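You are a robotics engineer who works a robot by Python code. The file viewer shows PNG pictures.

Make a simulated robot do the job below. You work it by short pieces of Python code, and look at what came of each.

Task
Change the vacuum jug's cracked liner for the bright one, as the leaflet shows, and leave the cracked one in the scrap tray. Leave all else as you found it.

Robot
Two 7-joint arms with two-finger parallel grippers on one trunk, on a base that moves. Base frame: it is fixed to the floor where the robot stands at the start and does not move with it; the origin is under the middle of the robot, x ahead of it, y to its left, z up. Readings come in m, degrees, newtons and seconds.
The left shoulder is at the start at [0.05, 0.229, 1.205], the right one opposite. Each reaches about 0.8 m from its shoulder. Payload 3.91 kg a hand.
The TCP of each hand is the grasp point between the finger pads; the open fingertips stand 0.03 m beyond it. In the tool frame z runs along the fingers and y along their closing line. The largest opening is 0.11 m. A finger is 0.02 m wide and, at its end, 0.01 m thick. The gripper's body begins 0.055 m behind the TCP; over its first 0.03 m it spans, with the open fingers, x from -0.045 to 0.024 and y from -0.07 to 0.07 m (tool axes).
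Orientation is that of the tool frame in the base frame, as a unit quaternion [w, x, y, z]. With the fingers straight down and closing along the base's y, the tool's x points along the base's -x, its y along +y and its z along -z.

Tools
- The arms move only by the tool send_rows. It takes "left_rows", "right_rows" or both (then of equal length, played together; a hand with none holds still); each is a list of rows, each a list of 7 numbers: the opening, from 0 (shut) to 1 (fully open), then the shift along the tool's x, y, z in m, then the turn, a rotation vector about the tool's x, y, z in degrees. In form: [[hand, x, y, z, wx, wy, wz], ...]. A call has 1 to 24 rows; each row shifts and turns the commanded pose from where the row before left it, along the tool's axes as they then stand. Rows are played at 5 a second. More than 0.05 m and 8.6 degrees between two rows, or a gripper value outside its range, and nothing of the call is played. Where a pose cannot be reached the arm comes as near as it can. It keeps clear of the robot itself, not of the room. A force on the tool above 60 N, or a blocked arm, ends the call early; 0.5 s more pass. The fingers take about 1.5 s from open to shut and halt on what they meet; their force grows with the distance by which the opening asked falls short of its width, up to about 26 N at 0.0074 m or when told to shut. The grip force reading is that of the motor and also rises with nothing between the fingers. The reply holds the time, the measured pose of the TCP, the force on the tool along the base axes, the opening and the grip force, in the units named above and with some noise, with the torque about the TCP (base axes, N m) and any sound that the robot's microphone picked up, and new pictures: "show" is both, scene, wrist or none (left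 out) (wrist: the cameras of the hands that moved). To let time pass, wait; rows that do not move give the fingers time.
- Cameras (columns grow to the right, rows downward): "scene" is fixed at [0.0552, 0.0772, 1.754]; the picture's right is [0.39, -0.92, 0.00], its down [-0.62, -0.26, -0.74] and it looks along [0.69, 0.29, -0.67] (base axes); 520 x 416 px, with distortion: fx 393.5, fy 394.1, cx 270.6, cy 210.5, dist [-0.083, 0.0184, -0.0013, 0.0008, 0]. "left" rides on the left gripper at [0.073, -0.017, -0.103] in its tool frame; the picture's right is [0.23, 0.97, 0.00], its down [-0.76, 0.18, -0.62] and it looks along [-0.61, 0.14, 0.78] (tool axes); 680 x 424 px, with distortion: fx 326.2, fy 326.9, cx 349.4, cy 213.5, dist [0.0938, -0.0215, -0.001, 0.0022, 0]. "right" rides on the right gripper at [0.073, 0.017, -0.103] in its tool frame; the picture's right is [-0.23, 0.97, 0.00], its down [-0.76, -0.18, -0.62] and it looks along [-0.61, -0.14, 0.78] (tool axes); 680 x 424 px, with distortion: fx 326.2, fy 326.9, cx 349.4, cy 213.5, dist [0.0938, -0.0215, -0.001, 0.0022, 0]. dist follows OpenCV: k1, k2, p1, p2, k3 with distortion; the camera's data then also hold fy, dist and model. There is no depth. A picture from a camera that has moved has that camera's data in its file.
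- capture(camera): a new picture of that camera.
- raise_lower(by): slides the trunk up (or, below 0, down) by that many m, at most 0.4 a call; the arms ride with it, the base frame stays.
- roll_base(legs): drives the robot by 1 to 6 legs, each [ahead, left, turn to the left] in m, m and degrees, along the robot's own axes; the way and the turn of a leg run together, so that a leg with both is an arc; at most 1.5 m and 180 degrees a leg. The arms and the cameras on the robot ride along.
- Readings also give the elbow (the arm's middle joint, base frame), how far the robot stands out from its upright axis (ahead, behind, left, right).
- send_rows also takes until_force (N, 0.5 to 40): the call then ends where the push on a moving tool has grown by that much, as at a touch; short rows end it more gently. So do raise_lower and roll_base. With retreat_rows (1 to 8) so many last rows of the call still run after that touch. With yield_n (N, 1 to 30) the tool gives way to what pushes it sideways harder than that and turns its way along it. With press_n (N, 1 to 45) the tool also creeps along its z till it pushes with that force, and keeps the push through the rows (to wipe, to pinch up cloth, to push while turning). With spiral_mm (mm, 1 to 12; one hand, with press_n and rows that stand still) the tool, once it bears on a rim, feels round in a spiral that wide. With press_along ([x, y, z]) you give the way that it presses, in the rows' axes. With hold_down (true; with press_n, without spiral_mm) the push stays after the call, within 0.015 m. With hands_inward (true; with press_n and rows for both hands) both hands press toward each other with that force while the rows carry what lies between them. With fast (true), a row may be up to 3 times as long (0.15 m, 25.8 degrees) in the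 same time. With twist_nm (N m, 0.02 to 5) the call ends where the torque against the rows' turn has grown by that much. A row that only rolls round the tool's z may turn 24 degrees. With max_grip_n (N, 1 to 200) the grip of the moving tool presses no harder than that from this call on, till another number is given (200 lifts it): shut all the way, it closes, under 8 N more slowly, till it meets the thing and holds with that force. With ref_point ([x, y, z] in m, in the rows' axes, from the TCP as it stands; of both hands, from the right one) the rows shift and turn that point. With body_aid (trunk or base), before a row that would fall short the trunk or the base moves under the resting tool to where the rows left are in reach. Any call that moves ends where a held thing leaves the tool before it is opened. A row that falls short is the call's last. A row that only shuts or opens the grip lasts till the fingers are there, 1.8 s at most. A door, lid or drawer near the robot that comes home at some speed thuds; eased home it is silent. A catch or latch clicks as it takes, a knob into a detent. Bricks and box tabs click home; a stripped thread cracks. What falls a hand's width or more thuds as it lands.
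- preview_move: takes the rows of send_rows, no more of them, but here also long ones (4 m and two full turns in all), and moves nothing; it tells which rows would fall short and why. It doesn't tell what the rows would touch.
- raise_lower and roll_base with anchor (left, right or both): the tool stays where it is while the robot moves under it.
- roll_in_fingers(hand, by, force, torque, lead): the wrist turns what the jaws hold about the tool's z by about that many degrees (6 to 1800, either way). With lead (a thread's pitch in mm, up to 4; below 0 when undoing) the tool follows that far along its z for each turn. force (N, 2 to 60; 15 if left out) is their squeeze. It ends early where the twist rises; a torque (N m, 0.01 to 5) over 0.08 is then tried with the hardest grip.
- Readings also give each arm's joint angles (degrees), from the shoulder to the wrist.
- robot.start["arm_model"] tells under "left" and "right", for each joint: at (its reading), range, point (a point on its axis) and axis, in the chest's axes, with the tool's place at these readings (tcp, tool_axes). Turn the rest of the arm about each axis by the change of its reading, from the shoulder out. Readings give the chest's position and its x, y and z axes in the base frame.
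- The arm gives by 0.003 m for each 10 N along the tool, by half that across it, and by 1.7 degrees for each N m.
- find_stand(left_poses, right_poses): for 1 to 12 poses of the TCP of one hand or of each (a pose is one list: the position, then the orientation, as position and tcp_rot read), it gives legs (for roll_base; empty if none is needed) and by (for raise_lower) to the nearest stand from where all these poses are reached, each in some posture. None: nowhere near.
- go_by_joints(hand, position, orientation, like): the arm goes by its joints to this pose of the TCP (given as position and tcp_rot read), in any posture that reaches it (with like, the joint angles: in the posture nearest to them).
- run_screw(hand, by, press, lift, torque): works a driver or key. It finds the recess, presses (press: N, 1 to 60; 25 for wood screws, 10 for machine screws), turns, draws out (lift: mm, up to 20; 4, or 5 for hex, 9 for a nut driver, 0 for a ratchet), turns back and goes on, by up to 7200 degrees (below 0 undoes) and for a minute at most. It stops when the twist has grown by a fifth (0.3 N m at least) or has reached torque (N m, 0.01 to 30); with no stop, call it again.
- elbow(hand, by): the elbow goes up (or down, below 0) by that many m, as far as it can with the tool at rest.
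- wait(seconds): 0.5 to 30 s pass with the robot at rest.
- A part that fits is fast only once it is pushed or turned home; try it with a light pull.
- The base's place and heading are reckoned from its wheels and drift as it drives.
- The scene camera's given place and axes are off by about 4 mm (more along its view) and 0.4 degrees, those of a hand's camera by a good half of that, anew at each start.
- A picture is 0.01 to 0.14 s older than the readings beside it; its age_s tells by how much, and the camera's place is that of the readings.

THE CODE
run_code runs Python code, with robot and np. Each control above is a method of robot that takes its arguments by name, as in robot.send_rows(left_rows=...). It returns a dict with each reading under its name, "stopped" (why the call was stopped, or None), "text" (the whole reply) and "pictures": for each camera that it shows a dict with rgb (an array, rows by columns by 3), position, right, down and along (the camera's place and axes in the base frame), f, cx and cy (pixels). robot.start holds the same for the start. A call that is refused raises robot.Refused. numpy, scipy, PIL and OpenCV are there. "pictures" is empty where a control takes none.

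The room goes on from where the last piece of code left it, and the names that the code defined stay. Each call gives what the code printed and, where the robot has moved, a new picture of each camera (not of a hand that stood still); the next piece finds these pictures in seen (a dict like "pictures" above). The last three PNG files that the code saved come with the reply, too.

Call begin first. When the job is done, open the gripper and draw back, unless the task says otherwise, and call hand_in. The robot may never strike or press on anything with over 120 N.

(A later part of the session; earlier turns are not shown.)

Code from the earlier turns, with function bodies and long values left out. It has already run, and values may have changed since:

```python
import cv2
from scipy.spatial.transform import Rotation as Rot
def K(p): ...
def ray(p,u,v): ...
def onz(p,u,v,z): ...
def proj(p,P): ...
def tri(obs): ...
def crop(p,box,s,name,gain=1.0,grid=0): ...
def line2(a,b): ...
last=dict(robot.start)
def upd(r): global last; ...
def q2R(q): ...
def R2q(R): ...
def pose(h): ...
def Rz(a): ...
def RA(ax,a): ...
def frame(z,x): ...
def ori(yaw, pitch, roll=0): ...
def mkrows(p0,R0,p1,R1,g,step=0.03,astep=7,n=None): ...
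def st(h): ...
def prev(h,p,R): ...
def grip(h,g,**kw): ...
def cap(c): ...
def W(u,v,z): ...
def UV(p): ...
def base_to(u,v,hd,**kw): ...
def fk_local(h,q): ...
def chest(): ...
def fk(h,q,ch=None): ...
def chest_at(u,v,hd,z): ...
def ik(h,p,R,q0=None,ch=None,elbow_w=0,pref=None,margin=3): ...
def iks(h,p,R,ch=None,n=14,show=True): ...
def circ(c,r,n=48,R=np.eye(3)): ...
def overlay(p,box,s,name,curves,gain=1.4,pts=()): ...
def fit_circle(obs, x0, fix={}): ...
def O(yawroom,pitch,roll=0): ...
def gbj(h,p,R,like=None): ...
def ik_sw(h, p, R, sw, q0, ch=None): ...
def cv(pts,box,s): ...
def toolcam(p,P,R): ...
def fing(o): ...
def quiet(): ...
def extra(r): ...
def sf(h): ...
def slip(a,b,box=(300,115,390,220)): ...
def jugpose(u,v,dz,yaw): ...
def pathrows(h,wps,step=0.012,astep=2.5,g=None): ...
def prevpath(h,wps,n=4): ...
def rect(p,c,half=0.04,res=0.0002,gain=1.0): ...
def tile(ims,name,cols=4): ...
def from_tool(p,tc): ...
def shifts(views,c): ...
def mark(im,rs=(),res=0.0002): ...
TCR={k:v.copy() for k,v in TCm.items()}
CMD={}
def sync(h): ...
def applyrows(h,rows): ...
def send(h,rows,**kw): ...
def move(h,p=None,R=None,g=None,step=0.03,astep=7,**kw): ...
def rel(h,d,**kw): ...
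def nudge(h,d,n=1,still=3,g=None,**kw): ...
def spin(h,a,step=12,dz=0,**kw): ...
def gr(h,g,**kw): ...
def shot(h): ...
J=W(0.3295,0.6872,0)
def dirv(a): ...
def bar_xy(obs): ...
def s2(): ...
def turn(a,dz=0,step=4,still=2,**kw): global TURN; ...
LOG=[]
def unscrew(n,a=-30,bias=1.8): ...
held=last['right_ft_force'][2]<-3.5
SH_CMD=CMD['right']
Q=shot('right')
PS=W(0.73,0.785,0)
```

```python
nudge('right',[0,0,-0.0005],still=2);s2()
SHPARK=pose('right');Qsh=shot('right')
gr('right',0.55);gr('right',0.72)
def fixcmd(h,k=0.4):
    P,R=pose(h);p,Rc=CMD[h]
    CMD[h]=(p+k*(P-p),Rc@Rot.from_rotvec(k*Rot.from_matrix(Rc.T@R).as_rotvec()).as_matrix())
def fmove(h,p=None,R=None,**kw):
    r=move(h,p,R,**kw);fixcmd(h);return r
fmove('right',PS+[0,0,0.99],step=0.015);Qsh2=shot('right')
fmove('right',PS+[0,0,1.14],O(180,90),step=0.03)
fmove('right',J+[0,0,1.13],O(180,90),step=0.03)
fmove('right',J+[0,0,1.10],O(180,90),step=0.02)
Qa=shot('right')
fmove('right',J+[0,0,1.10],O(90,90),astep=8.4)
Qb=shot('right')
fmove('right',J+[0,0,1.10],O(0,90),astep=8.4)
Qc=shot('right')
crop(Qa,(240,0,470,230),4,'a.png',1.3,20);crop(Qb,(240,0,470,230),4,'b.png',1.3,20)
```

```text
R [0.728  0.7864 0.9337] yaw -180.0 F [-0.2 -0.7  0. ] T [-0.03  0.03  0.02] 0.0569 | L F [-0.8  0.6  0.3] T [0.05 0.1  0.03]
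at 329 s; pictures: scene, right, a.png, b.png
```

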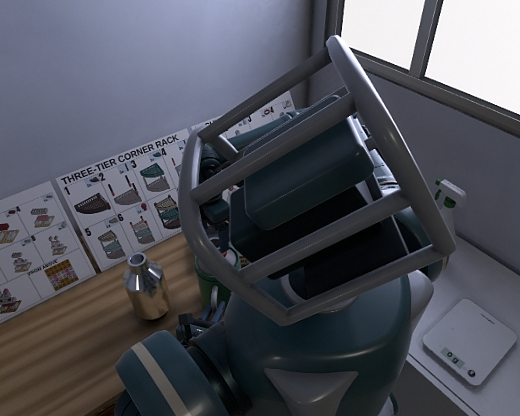

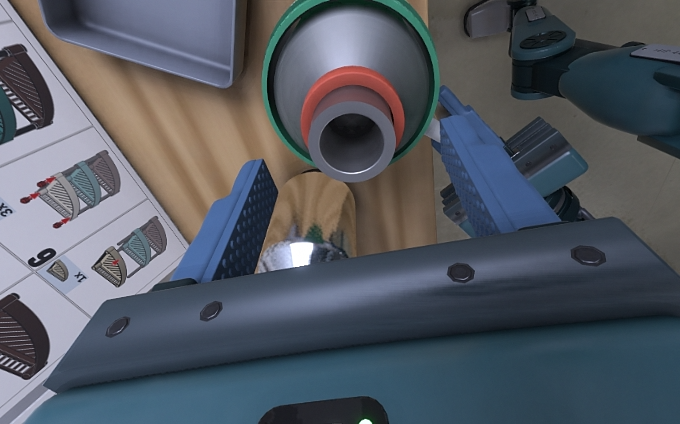

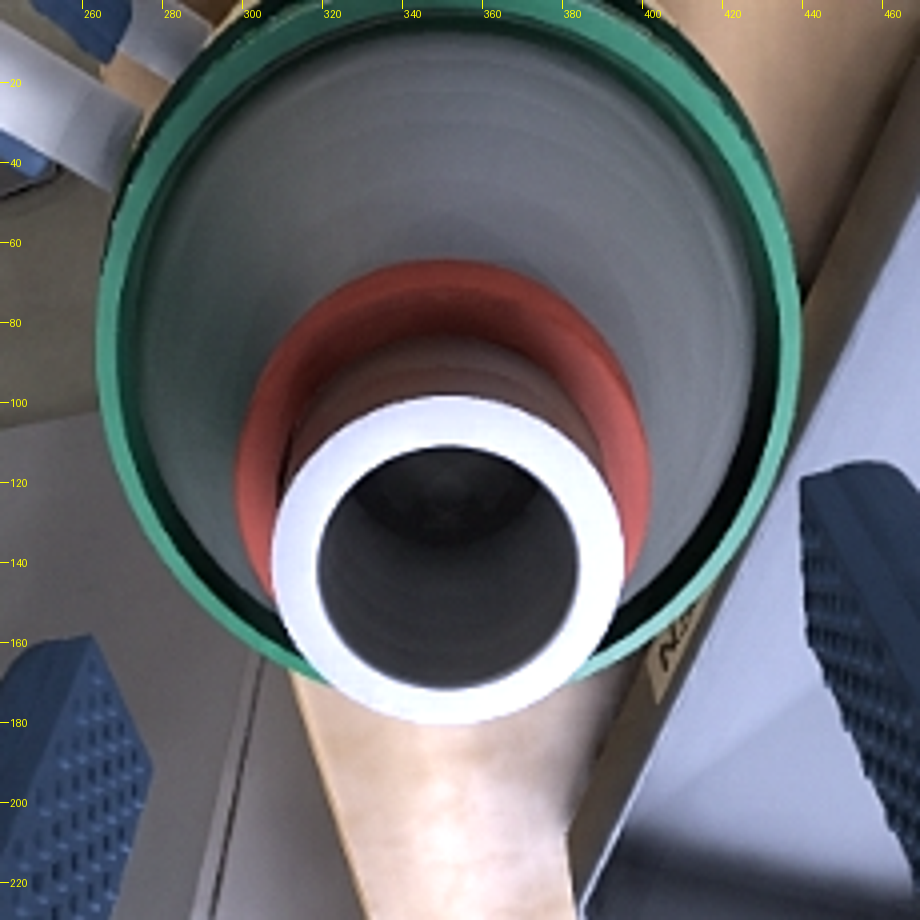

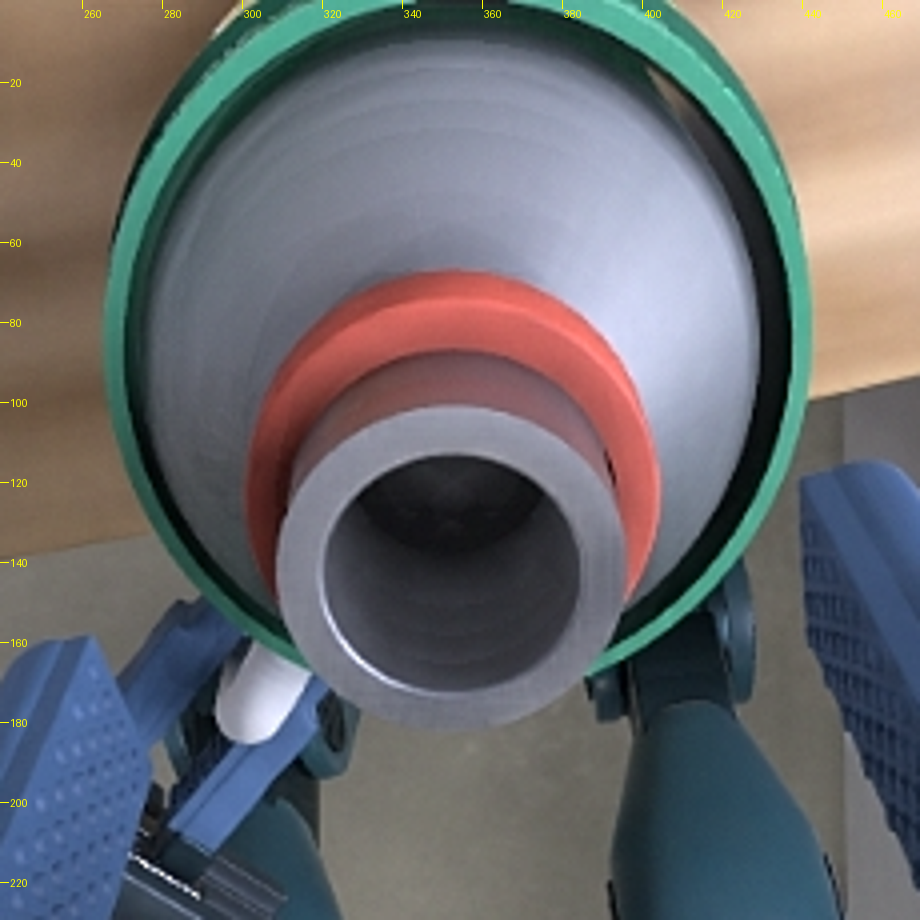

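```python
from scipy.ndimage import map_coordinates,gaussian_filter
def edges(p,c,r,win=3,n=72,arc=None,chan=None,minmag=4):
    # refine edge points near a projected horizontal circle; arc=(a0,a1) deg about direction toward camera
    o=p['position']-np.array(c);a0=np.arctan2(o[1],o[0])
    ts=np.radians(np.linspace(*(arc or(-180,175)),n))+a0
    img=gaussian_filter(p['rgb'].astype(float),(0.6,0.6,0));out=[]
    for t in ts:
        d=np.array([np.cos(t),np.sin(t),0]);tt=np.array([-d[1],d[0],0])
        a,b=proj(p,[c+r*d,c+r*d+0.001*tt]);tg=(b-a)/np.linalg.norm(b-a);nr=np.array([tg[1],-tg[0]])
        s=np.arange(-win-1,win+1.01,0.2);xy=a+s[:,None]*nr
        if xy.min()<1 or xy[:,0].max()>678 or xy[:,1].max()>422: continue
        pr=np.stack([map_coordinates(img[...,k],[xy[:,1],xy[:,0]],order=1) for k in range(3)],1)
        g=np.linalg.norm(pr[10:]-pr[:-10],axis=1);i=g.argmax()
        if g[i]>minmag*2 and 0<i<len(g)-1: out.append(tuple(a+s[i+5]*nr))
    return out
def refit(views,x,fix={},arc=None,wins=(4,2)):
    x=np.array(x,float)
    for w in wins:
        obs=[(v,edges(v,x[:3],x[3],w,40,arc)) for v in views]
        x,e=fit_circle(obs,x,fix)
    return x,e,sum(len(o[1]) for o in obs)
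def show(n,r): print(n,UV(r[0][:3]).round(4),'r',round(r[0][3],4),'rms',round(r[1],2),r[2:])
VS=[Qa,Qb,Qc];B=(240,0)
mi=refit(VS,[*(J+[0,0,1.0535]),0.0163]);show('mouth in',mi)
mo=refit(VS,[*mi[0][:3],0.022]);show('mouth out',mo)
rt=fit_circle([(Qb,cv([(252,500),(275,400),(340,328),(450,297),(560,325),(630,395),(660,490),(645,570),(262,590)],B,4)),(Qa,cv([(237,490),(262,385),(330,315),(445,288),(560,318),(625,390),(650,480),(635,560),(255,580)],B,4))],[*(J+[0,0,1.036]),0.028]);show('ring top',rt)
rb=fit_circle([(Qb,cv([(270,375),(340,300),(450,268),(560,298),(625,370)],B,4)),(Qa,cv([(260,365),(330,290),(445,259),(555,290),(618,360)],B,4))],[*(J+[0,0,1.028]),0.028],fix={0:rt[0][0],1:rt[0][1],3:rt[0][3]});show('ring bottom',rb)
ri=fit_circle([(Qb,cv([(295,470),(330,400),(390,360),(455,348),(530,368),(590,425)],B,4)),(Qa,cv([(290,440),(330,380),(445,336),(560,385)],B,4))],[*(J+[0,0,1.036]),0.023],fix={2:rt[0][2]});show('ring inner',ri)
sh=fit_circle([(Qb,cv([(104,340),(125,490),(200,600),(300,668),(600,672),(720,590),(790,470),(811,330)],B,4)),(Qa,cv([(96,350),(120,490),(200,605),(320,680),(580,680),(700,600),(778,480),(802,350)],B,4))],[*(J+[0,0,0.995]),0.057]);show('shell rim out',sh)
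cur=[circ(r[0][:3],r[0][3]) for r in(mi,mo,rt,rb,ri,sh)]
overlay(Qc,(240,0,470,230),4,'a.png',cur,1.2);overlay(Qb,(240,0,470,230),4,'b.png',cur,1.2)
```

```text
mouth in [0.3289 0.688  1.0545] r 0.0161 rms 0.79 (120,)
mouth out [0.3288 0.688  1.055 ] r 0.0219 rms 0.68 (115,)
ring top [0.3291 0.6872 1.0341] r 0.0282 rms 0.72 ()
ring bottom [0.3291 0.6872 1.0211] r 0.0282 rms 0.87 ()
ring inner [0.329  0.6875 1.0341] r 0.0222 rms 0.48 ()
shell rim out [0.3301 0.6882 0.9963] r 0.0551 rms 0.66 ()
at 329 s; pictures: a.png, b.png
```

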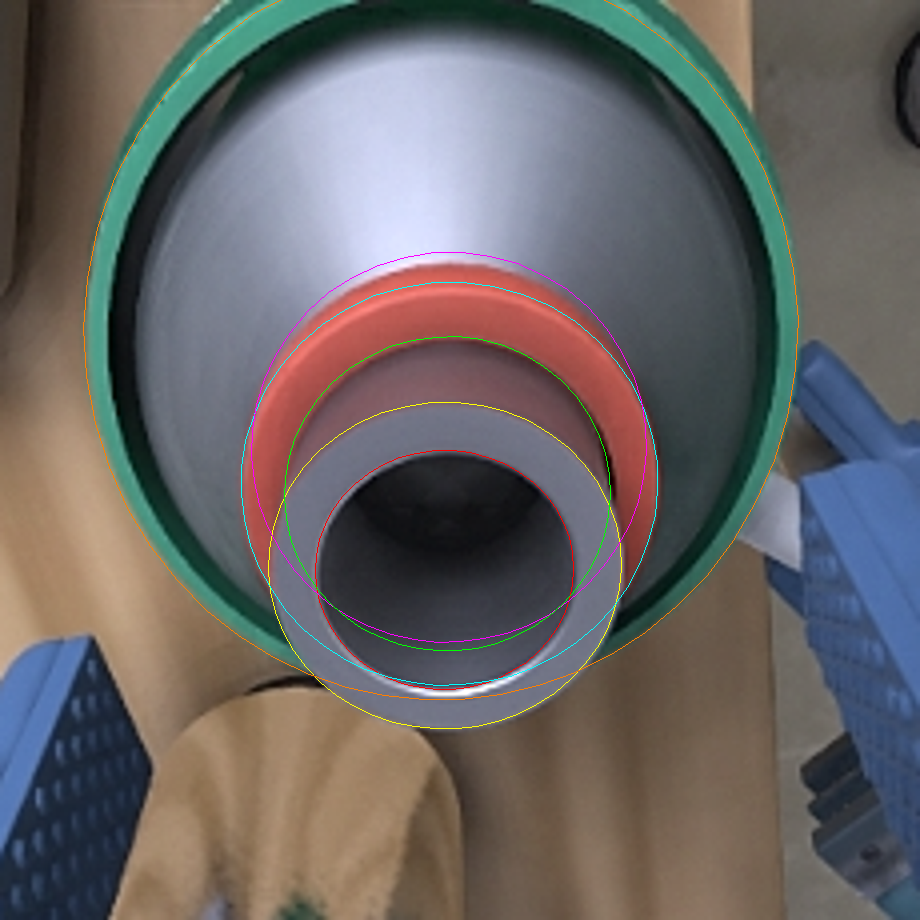

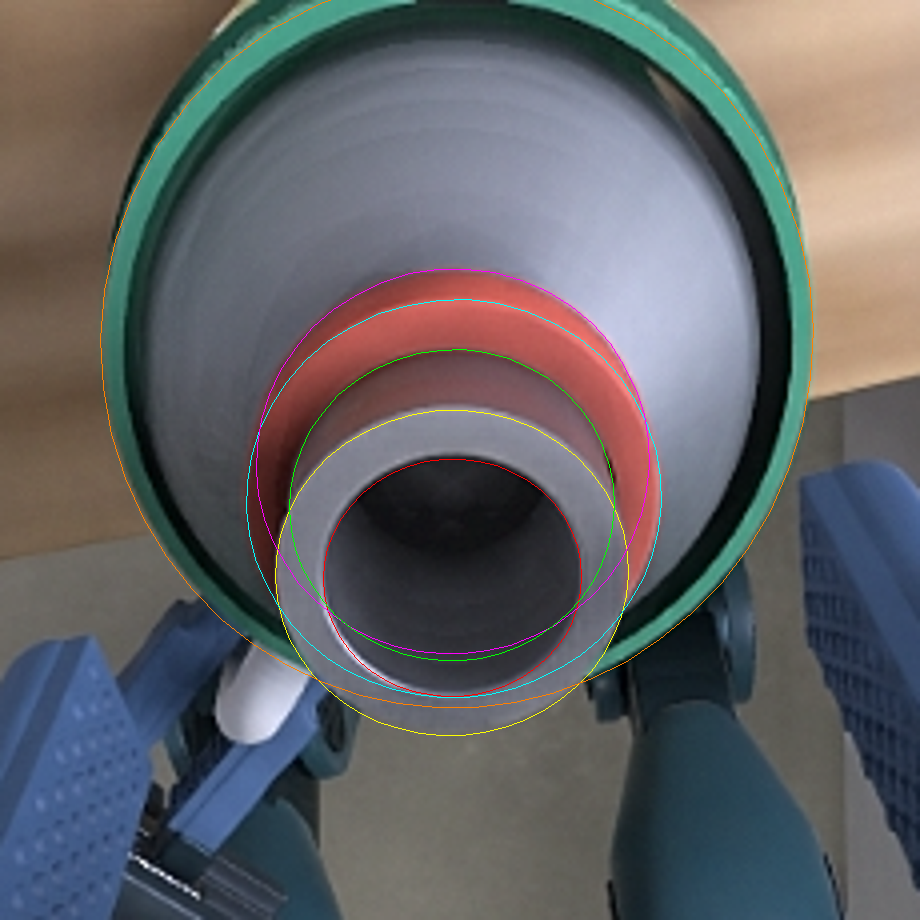

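```python
JR=W(0.329,0.6876,0)
fmove('right',JR+[0,0,1.10],O(90,90),astep=8.4)
fmove('right',JR+[0,0,1.10],O(180,90),astep=8.4,g=0.66)
fmove('right',JR+[0,0,1.07],step=0.01)
move('right',JR+[0,0,1.0565],step=0.003,until_force=3);s2()
Qr0=shot('right')
gr('right',0.56);gr('right',0.0,max_grip_n=12);nudge('right',[0,0,0],still=2);s2();print(last['right_finger_force'])
Qr1=shot('right');RINGCMD=CMD['right']
for i in range(3):
    nudge('right',[0,0,0.003],n=2,still=2);s2()
Qr2=shot('right')
tile([cv2.resize(q['rgb'][40:260,240:470],None,fx=2.2,fy=2.2,interpolation=cv2.INTER_CUBIC) for q in(Qr0,Qr1,Qr2)],'a.png',3)
```

```text
R [0.3295 0.6877 1.057 ] yaw -179.9 F [ 0.6 -0.6 -0.1] T [-0.03  0.01 -0.02] 0.0728 | L F [-0.4 -0.2  0.5] T [0.03 0.16 0.09]
R [0.3293 0.6872 1.0571] yaw -179.7 F [ 0.1 -1.   0.2] T [-0.02 -0.01  0.02] 0.0559 | L F [-0.8  1.1  0.3] T [0.04 0.09 0.03]
13.1
R [0.3287 0.6878 1.0588] yaw -179.7 F [-0.5  0.4  0. ] T [ 0.02 -0.01 -0.01] 0.0559 | L F [0.3 0.1 1.1] T [ 0.04 -0.    0.02]
R [0.3291 0.6879 1.063 ] yaw -179.7 F [0.3 0.5 0.1] T [-0.02 -0.02 -0.01] 0.0559 | L F [0.9 0.5 0. ] T [0.1  0.17 0.05]
R [0.3292 0.687  1.0646] yaw -179.7 F [0.4 0.2 0.1] T [-0.03 -0.04 -0.03] 0.0559 | L F [-0.1  0.5  0.3] T [ 0.03  0.14 -0.06]
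at 342 s; pictures: scene, right, a.png
```

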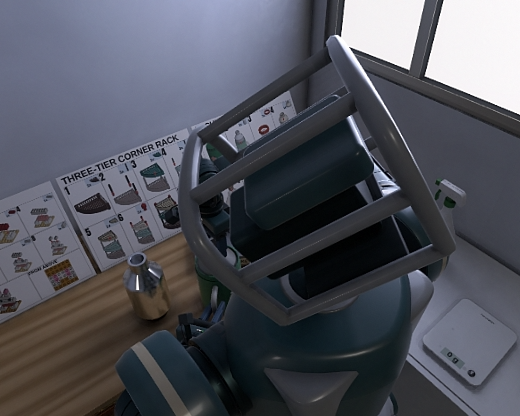

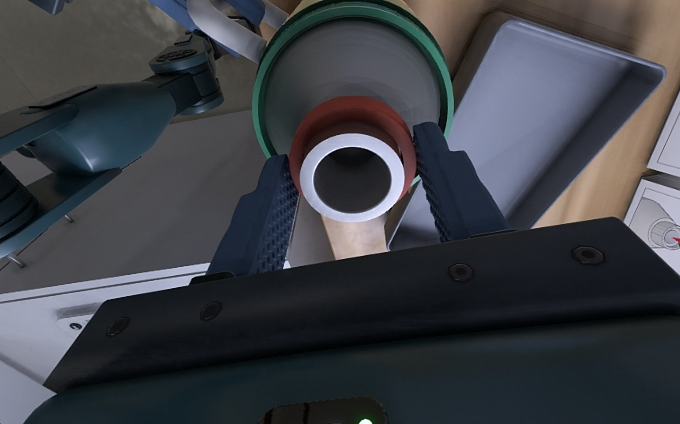

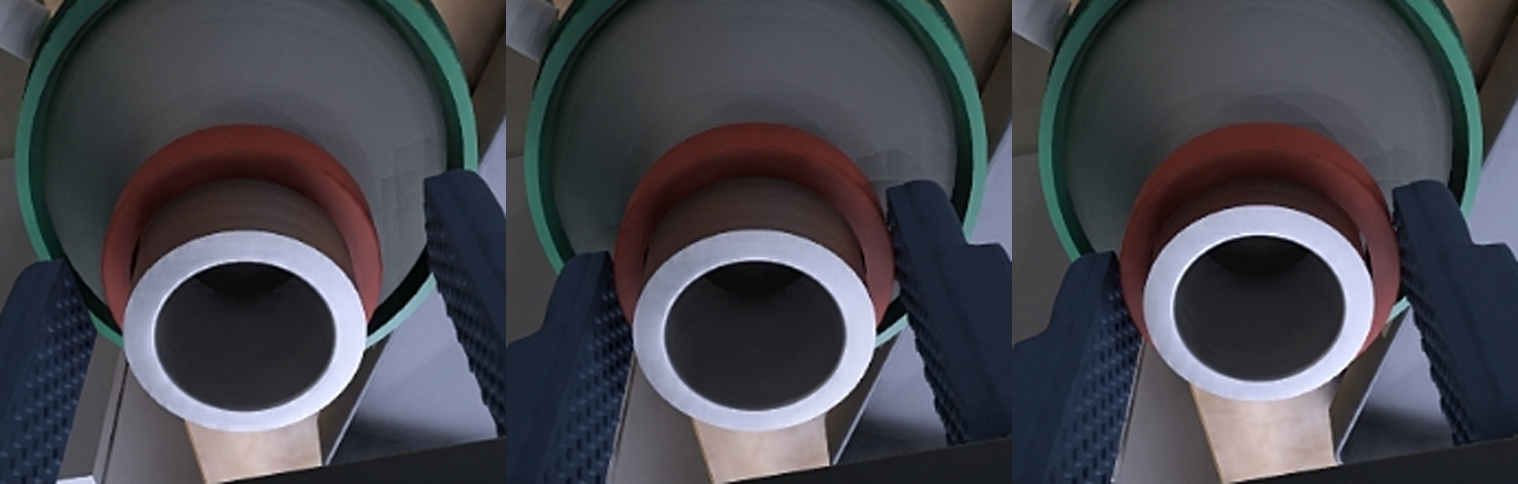

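```python
nudge('right',[0,0,0.014],n=5,still=2);Qr3=shot('right');s2()
nudge('right',[0,0,0.010],n=4,still=2);Qr4=shot('right');s2()
nudge('right',[0,0,0.04],n=4,still=1);s2()
PR=W(0.66,0.66,0)
fmove('right',PR+[0,0,1.12],O(180,90),step=0.03)
fmove('right',PR+[0,0,0.90],step=0.025);s2()
Qr5=shot('right')
r=nudge('right',[0,0,-0.036],n=24,still=0,until_force=2.5);s2()
Qr6=shot('right')
tile([cv2.resize(q['rgb'][40:260,240:470],None,fx=2.4,fy=2.4,interpolation=cv2.INTER_CUBIC) for q in(Qr3,Qr4,Qr5,Qr6)],'a.png',2)
```

```text
R [0.3296 0.6883 1.0791] yaw -179.7 F [0.5 0.3 0.1] T [ 0.01 -0.03 -0.02] 0.0559 | L F [ 0.  -0.1 -0.3] T [ 0.05  0.02 -0.06]
R [0.3291 0.6877 1.0899] yaw -179.9 F [-0.4  0.9  1.1] T [ 0.03 -0.01  0.02] 0.0559 | L F [0.9 1.1 0.5] T [ 0.05 -0.07 -0.08]
R [0.3277 0.6867 1.1301] yaw -179.7 F [-0.2 -0.8 -1.5] T [0. 0. 0.] 0.0559 | L F [-0.5 -0.2  0.5] T [-0.    0.09  0.05]
R [0.6602 0.6597 0.8987] yaw 179.7 F [-0.1  0.4 -0.3] T [-0.02 -0.01  0.  ] 0.0559 | L F [ 1.1  0.3 -0.1] T [ 0.04 -0.    0.06]
  >> stopped in row 23 (right hand): the force on the tool changed by as much as was asked; the commanded pose now lies on the row's line, as far along as the tool got
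R [0.6611 0.6608 0.8687] yaw 179.7 F [0.3 0.4 0.3] T [-0.03  0.01  0.  ] 0.0559 | L F [-1.2  0.6  0.9] T [ 0.05 -0.02 -0.07]
at 356 s; pictures: scene, right, a.png
```

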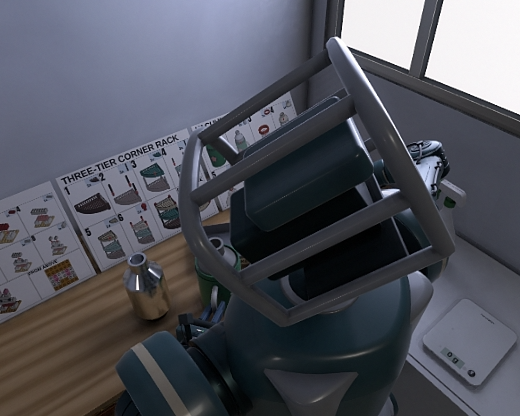

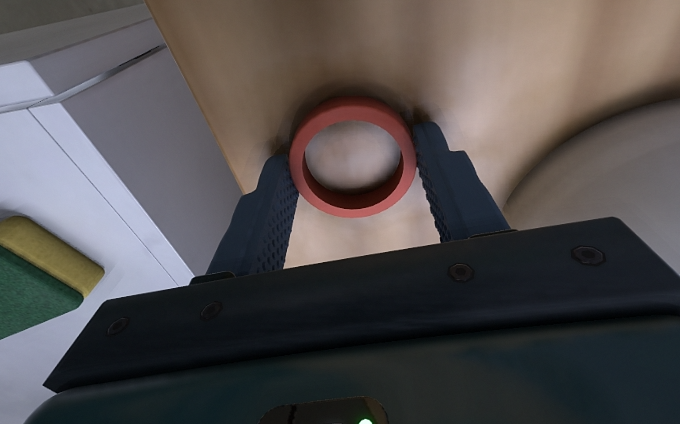

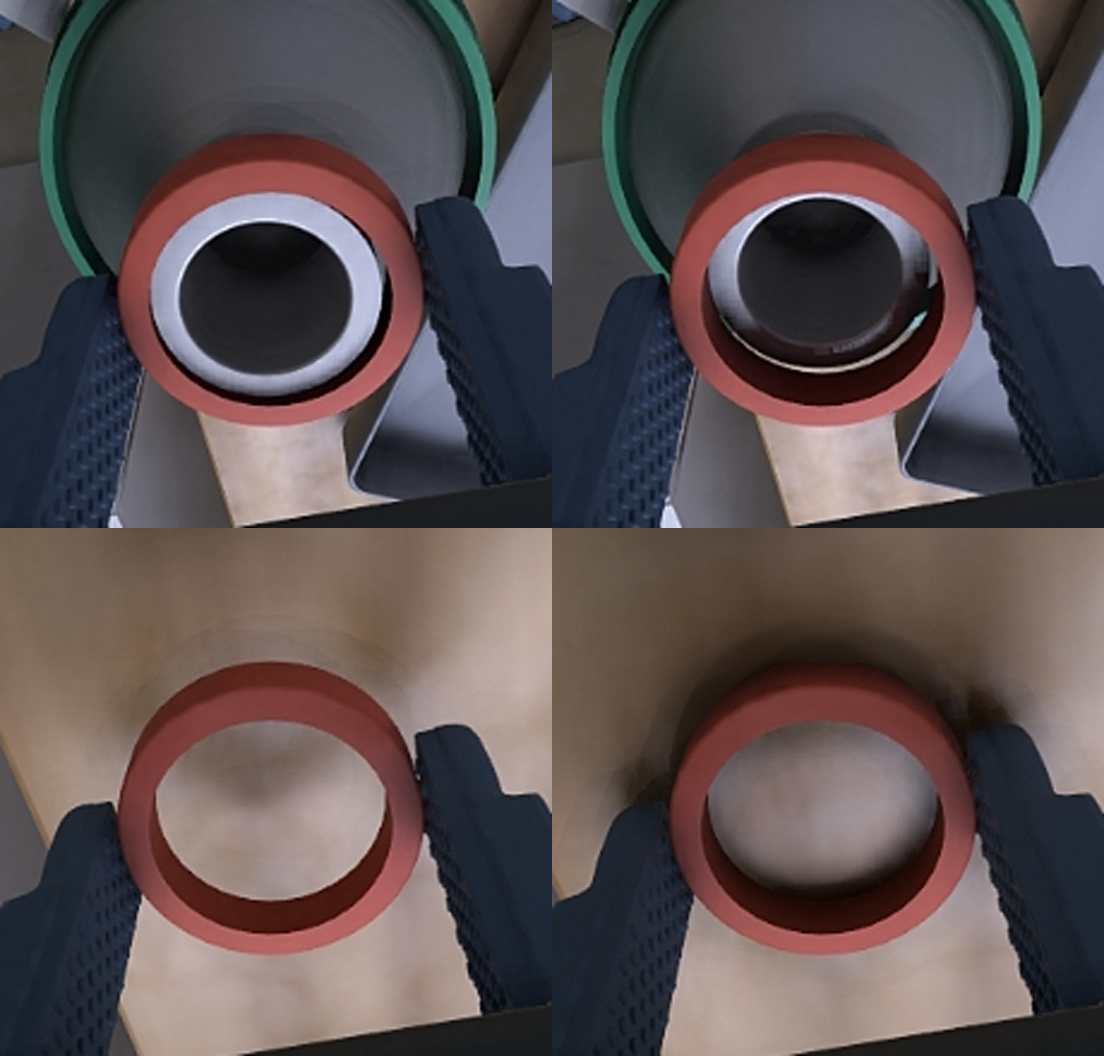

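```python
RINGPARK=pose('right')
nudge('right',[0,0,0.0005],still=1)
gr('right',0.55);gr('right',0.68)
fmove('right',PR+[0,0,0.90],step=0.01);Qr7=shot('right')
fmove('right',PR+[0,0,1.12],O(180,90),step=0.03)
fmove('right',JR+[0,0,1.12],O(180,90),step=0.03,g=0.58)
fmove('right',JR+[0,0,1.09],step=0.015);Ql0=shot('right')
r=refit([Ql0],[*(JR+[0,0,1.0547]),0.0161],fix={2:1.0547});show('mouth',r)
move('right',JR+[0,0,1.0585],step=0.005,until_force=3);s2()
gr('right',0.45);gr('right',0.0,max_grip_n=18);nudge('right',[0,0,0],still=2);s2();print(last['right_finger_force'])
Ql1=shot('right');LINCMD=CMD['right'];LINP=pose('right')
for i in range(3):
    nudge('right',[0,0,0.002],n=2,still=3);s2()
Ql2=shot('right')
tile([cv2.resize(q['rgb'][40:260,240:470],None,fx=2.2,fy=2.2,interpolation=cv2.INTER_CUBIC) for q in(Qr7,Ql1,Ql2)],'a.png',3)
```

```text
mouth [0.3304 0.6875 1.0547] r 0.0165 rms 0.16 (40,)
R [0.3289 0.6867 1.0578] yaw -179.7 F [-0.1  0.   0.4] T [ 0.01 -0.02  0.03] 0.064 | L F [-0.  -0.4  0. ] T [0.1  0.12 0.03]
R [0.3288 0.6866 1.0579] yaw -179.7 F [ 0.1 -0.2  0.2] T [ 0.01 -0.03 -0.02] 0.0431 | L F [-0.7  0.6  0.4] T [ 0.05  0.18 -0.05]
15.4
R [0.3305 0.6874 1.0579] yaw -179.7 F [-1.1  0.5 -3.3] T [-0.02 -0.    0.01] 0.0431 | L F [ 0.4 -0.1 -0.1] T [ 0.06  0.07 -0.03]
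R [0.3295 0.6878 1.061 ] yaw -179.7 F [ 0.1  1.5 -3.5] T [-0.    0.01  0.01] 0.0431 | L F [ 0.5 -0.3  0.1] T [ 0.07  0.05 -0.03]
R [0.3297 0.6874 1.0613] yaw -179.7 F [-0.8 -0.1 -3.3] T [ 0.02  0.01 -0.02] 0.0431 | L F [ 0.8 -0.6  0.5] T [ 0.04  0.05 -0.03]
at 372 s; pictures: scene, right, a.png
```

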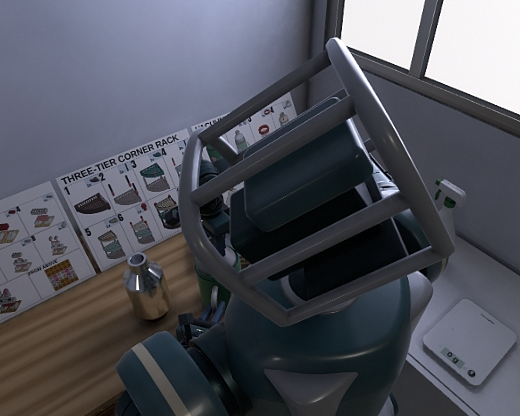

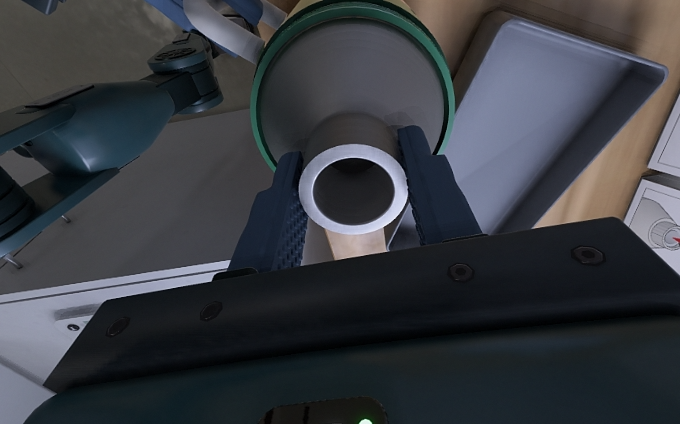

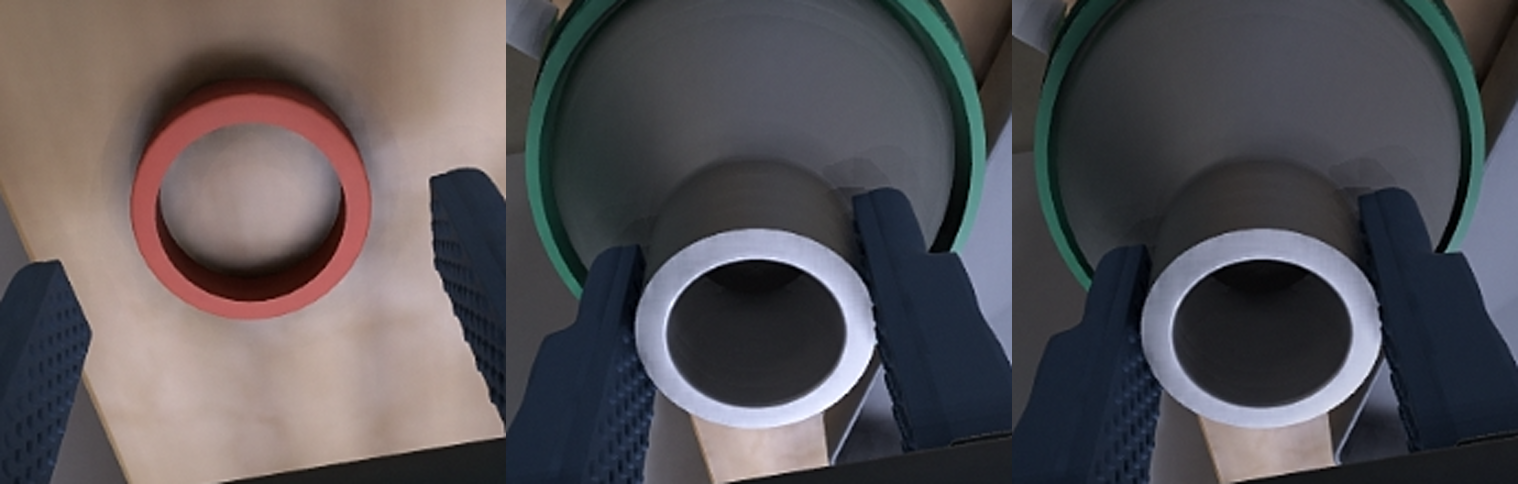

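```python
TRAY=W(0.474,0.805,0)
prevpath('right',[(JR+[0,0,1.24],O(180,90)),(TRAY+[0,0,1.24],O(180,90)),(TRAY+[0,0,1.06],O(180,90))])
for i in range(3):
    r=nudge('right',[0,0,0.058],n=12,still=0,until_force=4);s2()
    if r['stopped']: break
st('right');print(last['chest position'])
Ql3=shot('right');print(slip(Ql2,Ql3,(300,140,410,235)))
```

```text
every row is in reach
R [0.3283 0.6871 1.1201] yaw -179.7 F [ 0.3  0.1 -3.5] T [0.   0.   0.01] 0.0431 | L F [ 0.1 -0.6  0.7] T [0.   0.01 0.01]
R [0.3283 0.6874 1.178 ] yaw -179.7 F [ 0.9  0.5 -3.4] T [ 0.04 -0.01 -0.04] 0.0431 | L F [-0.4 -1.4  1.1] T [0.14 0.06 0.01]
R [0.3283 0.6857 1.2351] yaw -179.7 F [-0.1 -0.7 -3.3] T [ 0.02 -0.02  0.07] 0.0431 | L F [-0.5 -0.7  0.1] T [0.14 0.08 0.04]
right p [0.6157 0.4459 1.2351] z [ 0.005 -0.003 -1.   ] x [-0.881  0.473 -0.006] F [-0.4, -0.6, -3.3] T [0.01, -0.03, 0.07] open 0.0431 gf 15.8 q [109.8, 25.8, -85.1, 97.1, -70.5, 101.0, -16.4]
[0.3525, 0.1116, 1.2636]
(-0.13, 0.1, 0.94)
at 381 s; pictures: scene, right
```

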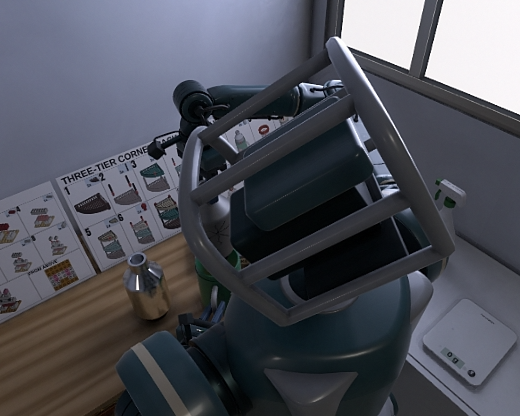

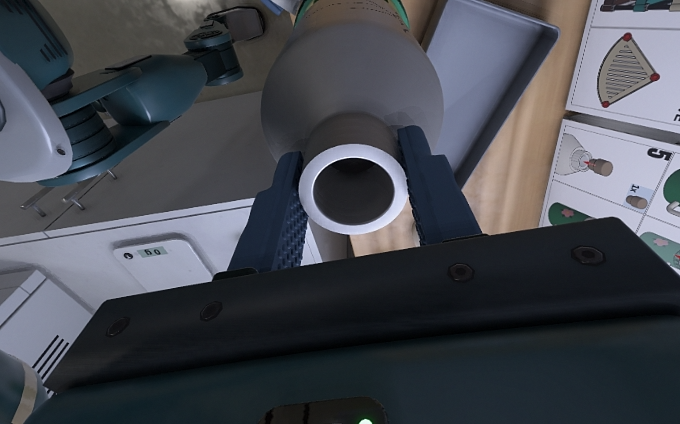

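```python
nudge('right',[0,0,0.01],n=2,still=0)
PT=W(0.452,0.817,0)
fmove('right',PT+[0,0,1.243],O(180,90),step=0.012);s2()
fmove('right',PT+[0,0,1.125],O(180,90),step=0.012);s2()
Q=shot('right');Lx=cap('left')
trayc=[W(*c,0.885) for c in [(0.4,0.93),(0.622,0.805),(0.547,0.68),(0.326,0.803),(0.4,0.93)]]
overlay(Q,(100,0,680,300),2,'a.png',[np.array(trayc),circ(PT+[0,0,0.885],0.048)],1.4)
```

```text
off by [-0.0015 -0.0008 -0.0026] 0.3
R [0.4511 0.8156 1.2404] yaw 179.7 F [-0.4  0.  -2.4] T [ 0.   -0.02  0.02] 0.0431 | L F [-0.6  0.1  1.8] T [0.02 0.07 0.03]
R [0.4509 0.8175 1.1246] yaw 179.7 F [ 0.1 -0.2 -2.6] T [ 0.01 -0.02  0.  ] 0.0431 | L F [-0.2  0.5  0. ] T [ 0.05  0.06 -0.01]
at 388 s; pictures: scene, right, a.png
```

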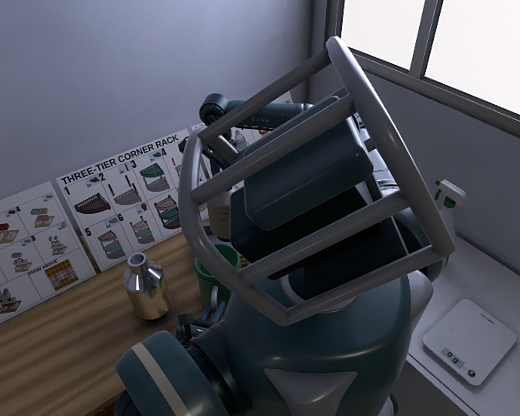

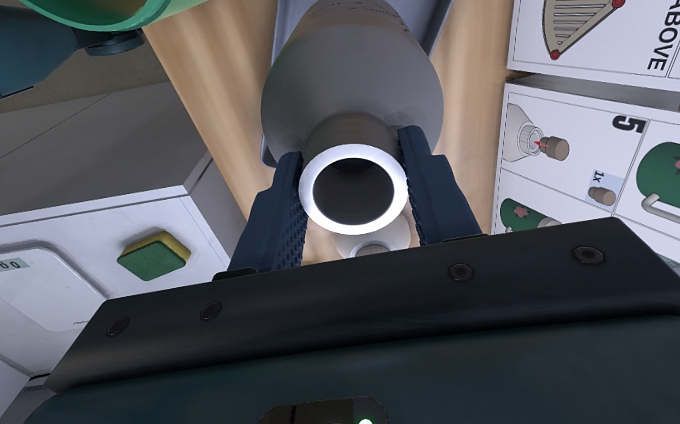

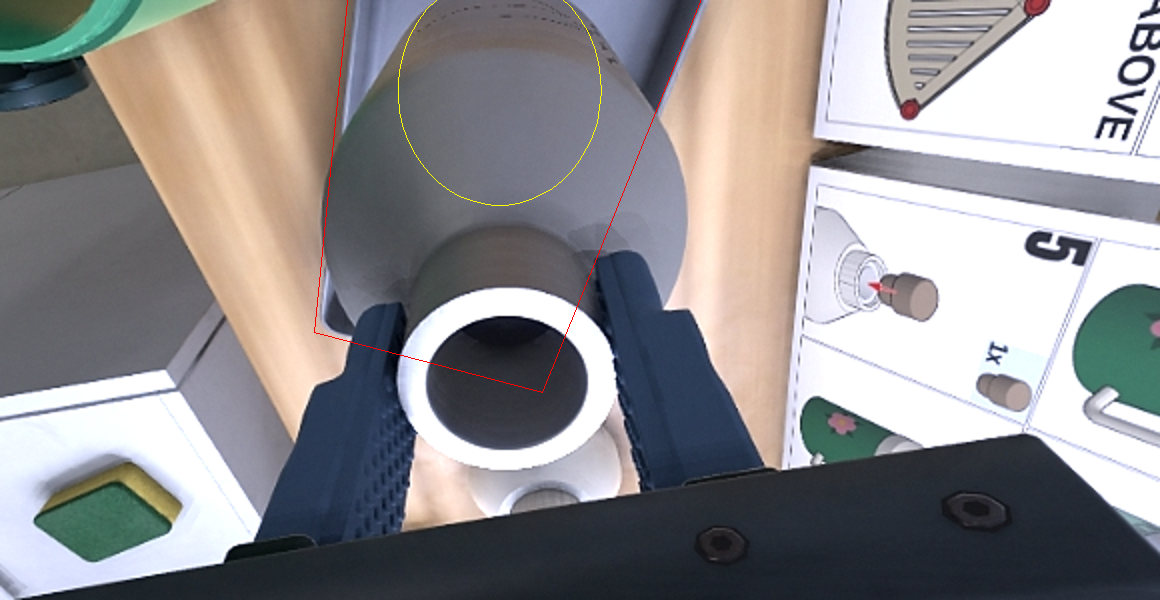

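```python
move('right',PT+[0,0,1.07],step=0.006,until_force=3);s2()
r=nudge('right',[0,0,-0.02],n=24,still=0,until_force=3);s2()
nudge('right',[0,0,0],still=3);s2()
```

```text
R [0.451  0.8159 1.0687] yaw 179.7 F [ 0.8  0.4 -3.4] T [0.   0.01 0.01] 0.0431 | L F [ 0.4 -0.3  1.1] T [ 0.11  0.05 -0.07]
  >> stopped in row 23 (right hand): the force on the tool changed by as much as was asked; the commanded pose now lies on the row's line, as far along as the tool got
R [0.4504 0.8163 1.0538] yaw 179.7 F [ 0.2  0.5 -2. ] T [-0.   -0.04  0.01] 0.0431 | L F [ 0.2 -0.5 -0.3] T [ 0.06  0.04 -0.01]
R [0.4504 0.8165 1.0538] yaw 179.7 F [ 0.4  0.1 -2.5] T [0.02 0.01 0.02] 0.0431 | L F [-0.2 -0.9  0.3] T [ 0.03  0.03 -0.03]
at 397 s; pictures: scene, right
```

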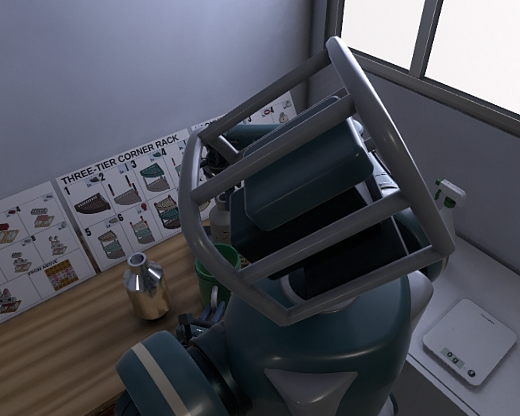

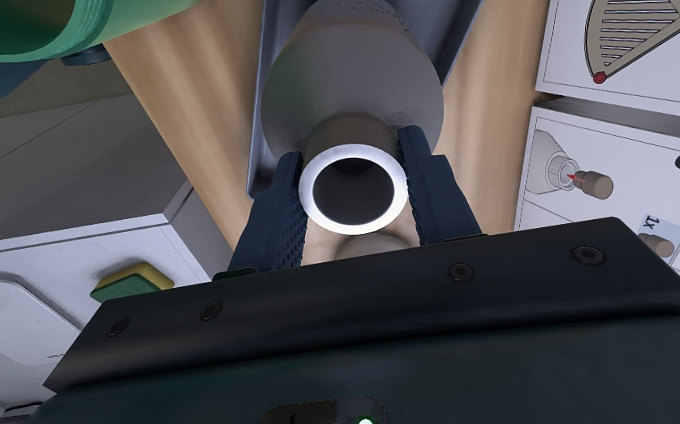

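```python
nudge('right',[0,0,-0.0009],still=3);s2()
if last['right_ft_force'][2]<-1.2: nudge('right',[0,0,-0.0007],still=3);s2()
gr('right',0.42);gr('right',0.62);s2()
fmove('right',PT+[0,0,1.12],step=0.012);Qt=shot('right')
fmove('right',JR+W(0.06,0,1.12),O(180,90),step=0.02)
Rlook=O(180,90)@Rot.from_euler('y',22,degrees=True).as_matrix()
print(Rlook[:,2],UV(Rlook[:,0]))
camt=JR+[0,0,1.23]
Pl=camt-Rlook@TCR['position'];print(UV(Pl))
prevpath('right',[(Pl,Rlook)])
fmove('right',Pl,Rlook);Qs=shot('right')
crop(Qs,(200,0,520,260),3,'a.png',2.0,20);crop(Qt,(200,0,520,260),3,'b.png',1.4,20)
```

```text
R [0.4504 0.8163 1.0538] yaw 179.7 F [-0.1 -0.6 -0.3] T [-0.02 -0.03  0.02] 0.0431 | L F [-0.4  0.1 -0.3] T [-0.02 -0.   -0.04]
R [0.4504 0.817  1.0521] yaw 179.7 F [-0.1 -0.3  0.9] T [-0.02  0.02  0.01] 0.0678 | L F [-0.9  0.6  2.1] T [ 0.14  0.06 -0.01]
[-0.3292  0.1787 -0.9272] [-0.9272  0.      0.3746]
[0.3575 0.6715 1.1053]
every row is in reach
at 404 s; pictures: scene, right, a.png, b.png
```

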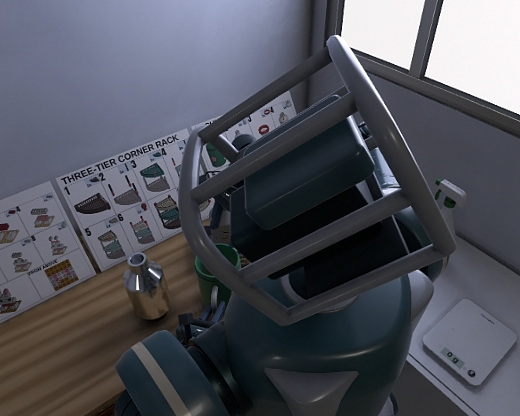

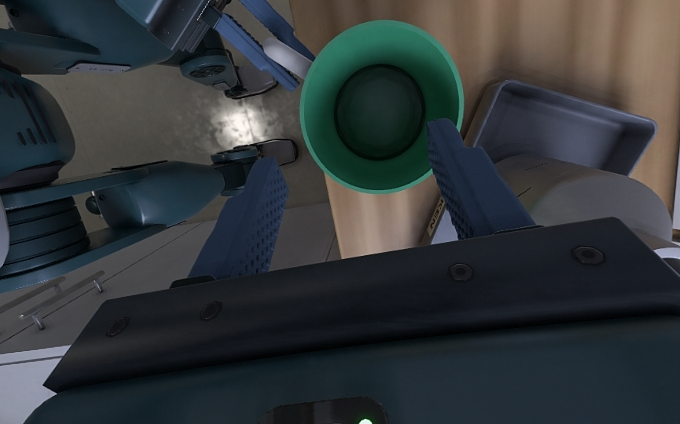

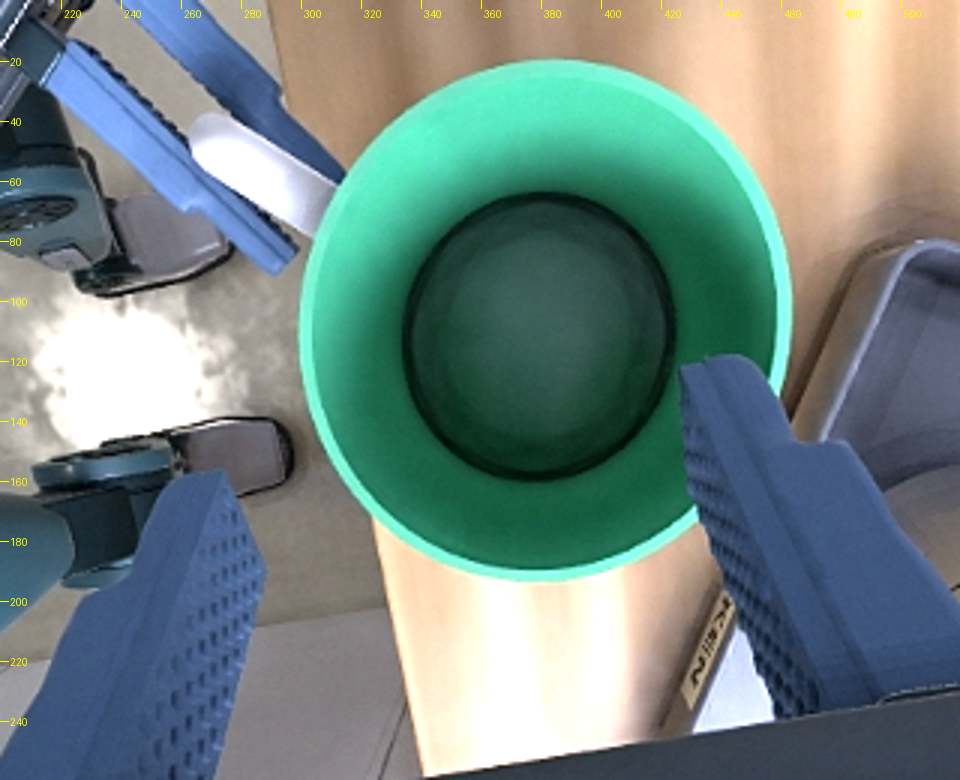

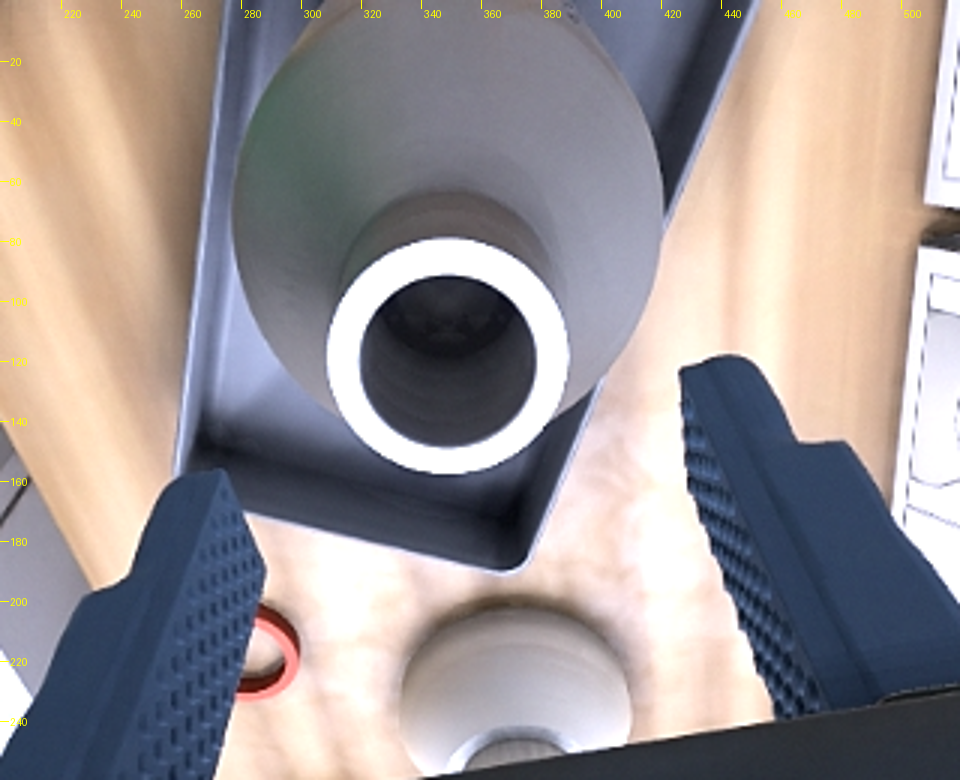

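```python
r=refit([Qs],[*(JR+[0,0,0.997]),0.055],fix={2:0.997},arc=None,wins=(3,2));show('shell rim',r)
overlay(Qs,(280,0,480,210),4,'b.png',[circ(r[0][:3],r[0][3]),circ(r[0][:3],0.052),circ([*r[0][:2],0.845],0.052)],1.5)
BL=W(0.1635,0.7705,0)
prevpath('right',[(BL+[0,0,1.12],O(180,90)),(BL+[0,0,1.055],O(180,90)),(BL+[0,0,1.24],O(180,90)),(JR+[0,0,1.24],O(180,90))])
fmove('right',JR+[0,0,1.13],O(180,90))
fmove('right',BL+[0,0,1.12],O(180,90),step=0.02)
fmove('right',BL+[0,0,1.10],O(90,90),astep=8.4);Qb1=shot('right')
fmove('right',BL+[0,0,1.10],O(180,90),astep=8.4);Qb2=shot('right');st('right')
tile([mark(rect(v,BL+[0,0,1.049],0.035,gain=1.0),[0.0161,0.022]) for v in (Qb1,Qb2)],'a.png',2)
```

```text
shell rim [0.329  0.6869 0.997 ] r 0.0539 rms 0.79 (27,)
every row is in reach
right p [0.5117 0.5994 1.1003] z [-0.004  0.001 -1.   ] x [-0.88   0.475  0.004] F [-0.6, -1.1, 0.9] T [0.02, -0.01, 0.0] open 0.0678 gf 0.1 q [94.3, -7.5, -92.1, 56.7, -84.9, 89.9, -26.1]
at 413 s; pictures: scene, right, b.png, a.png
```

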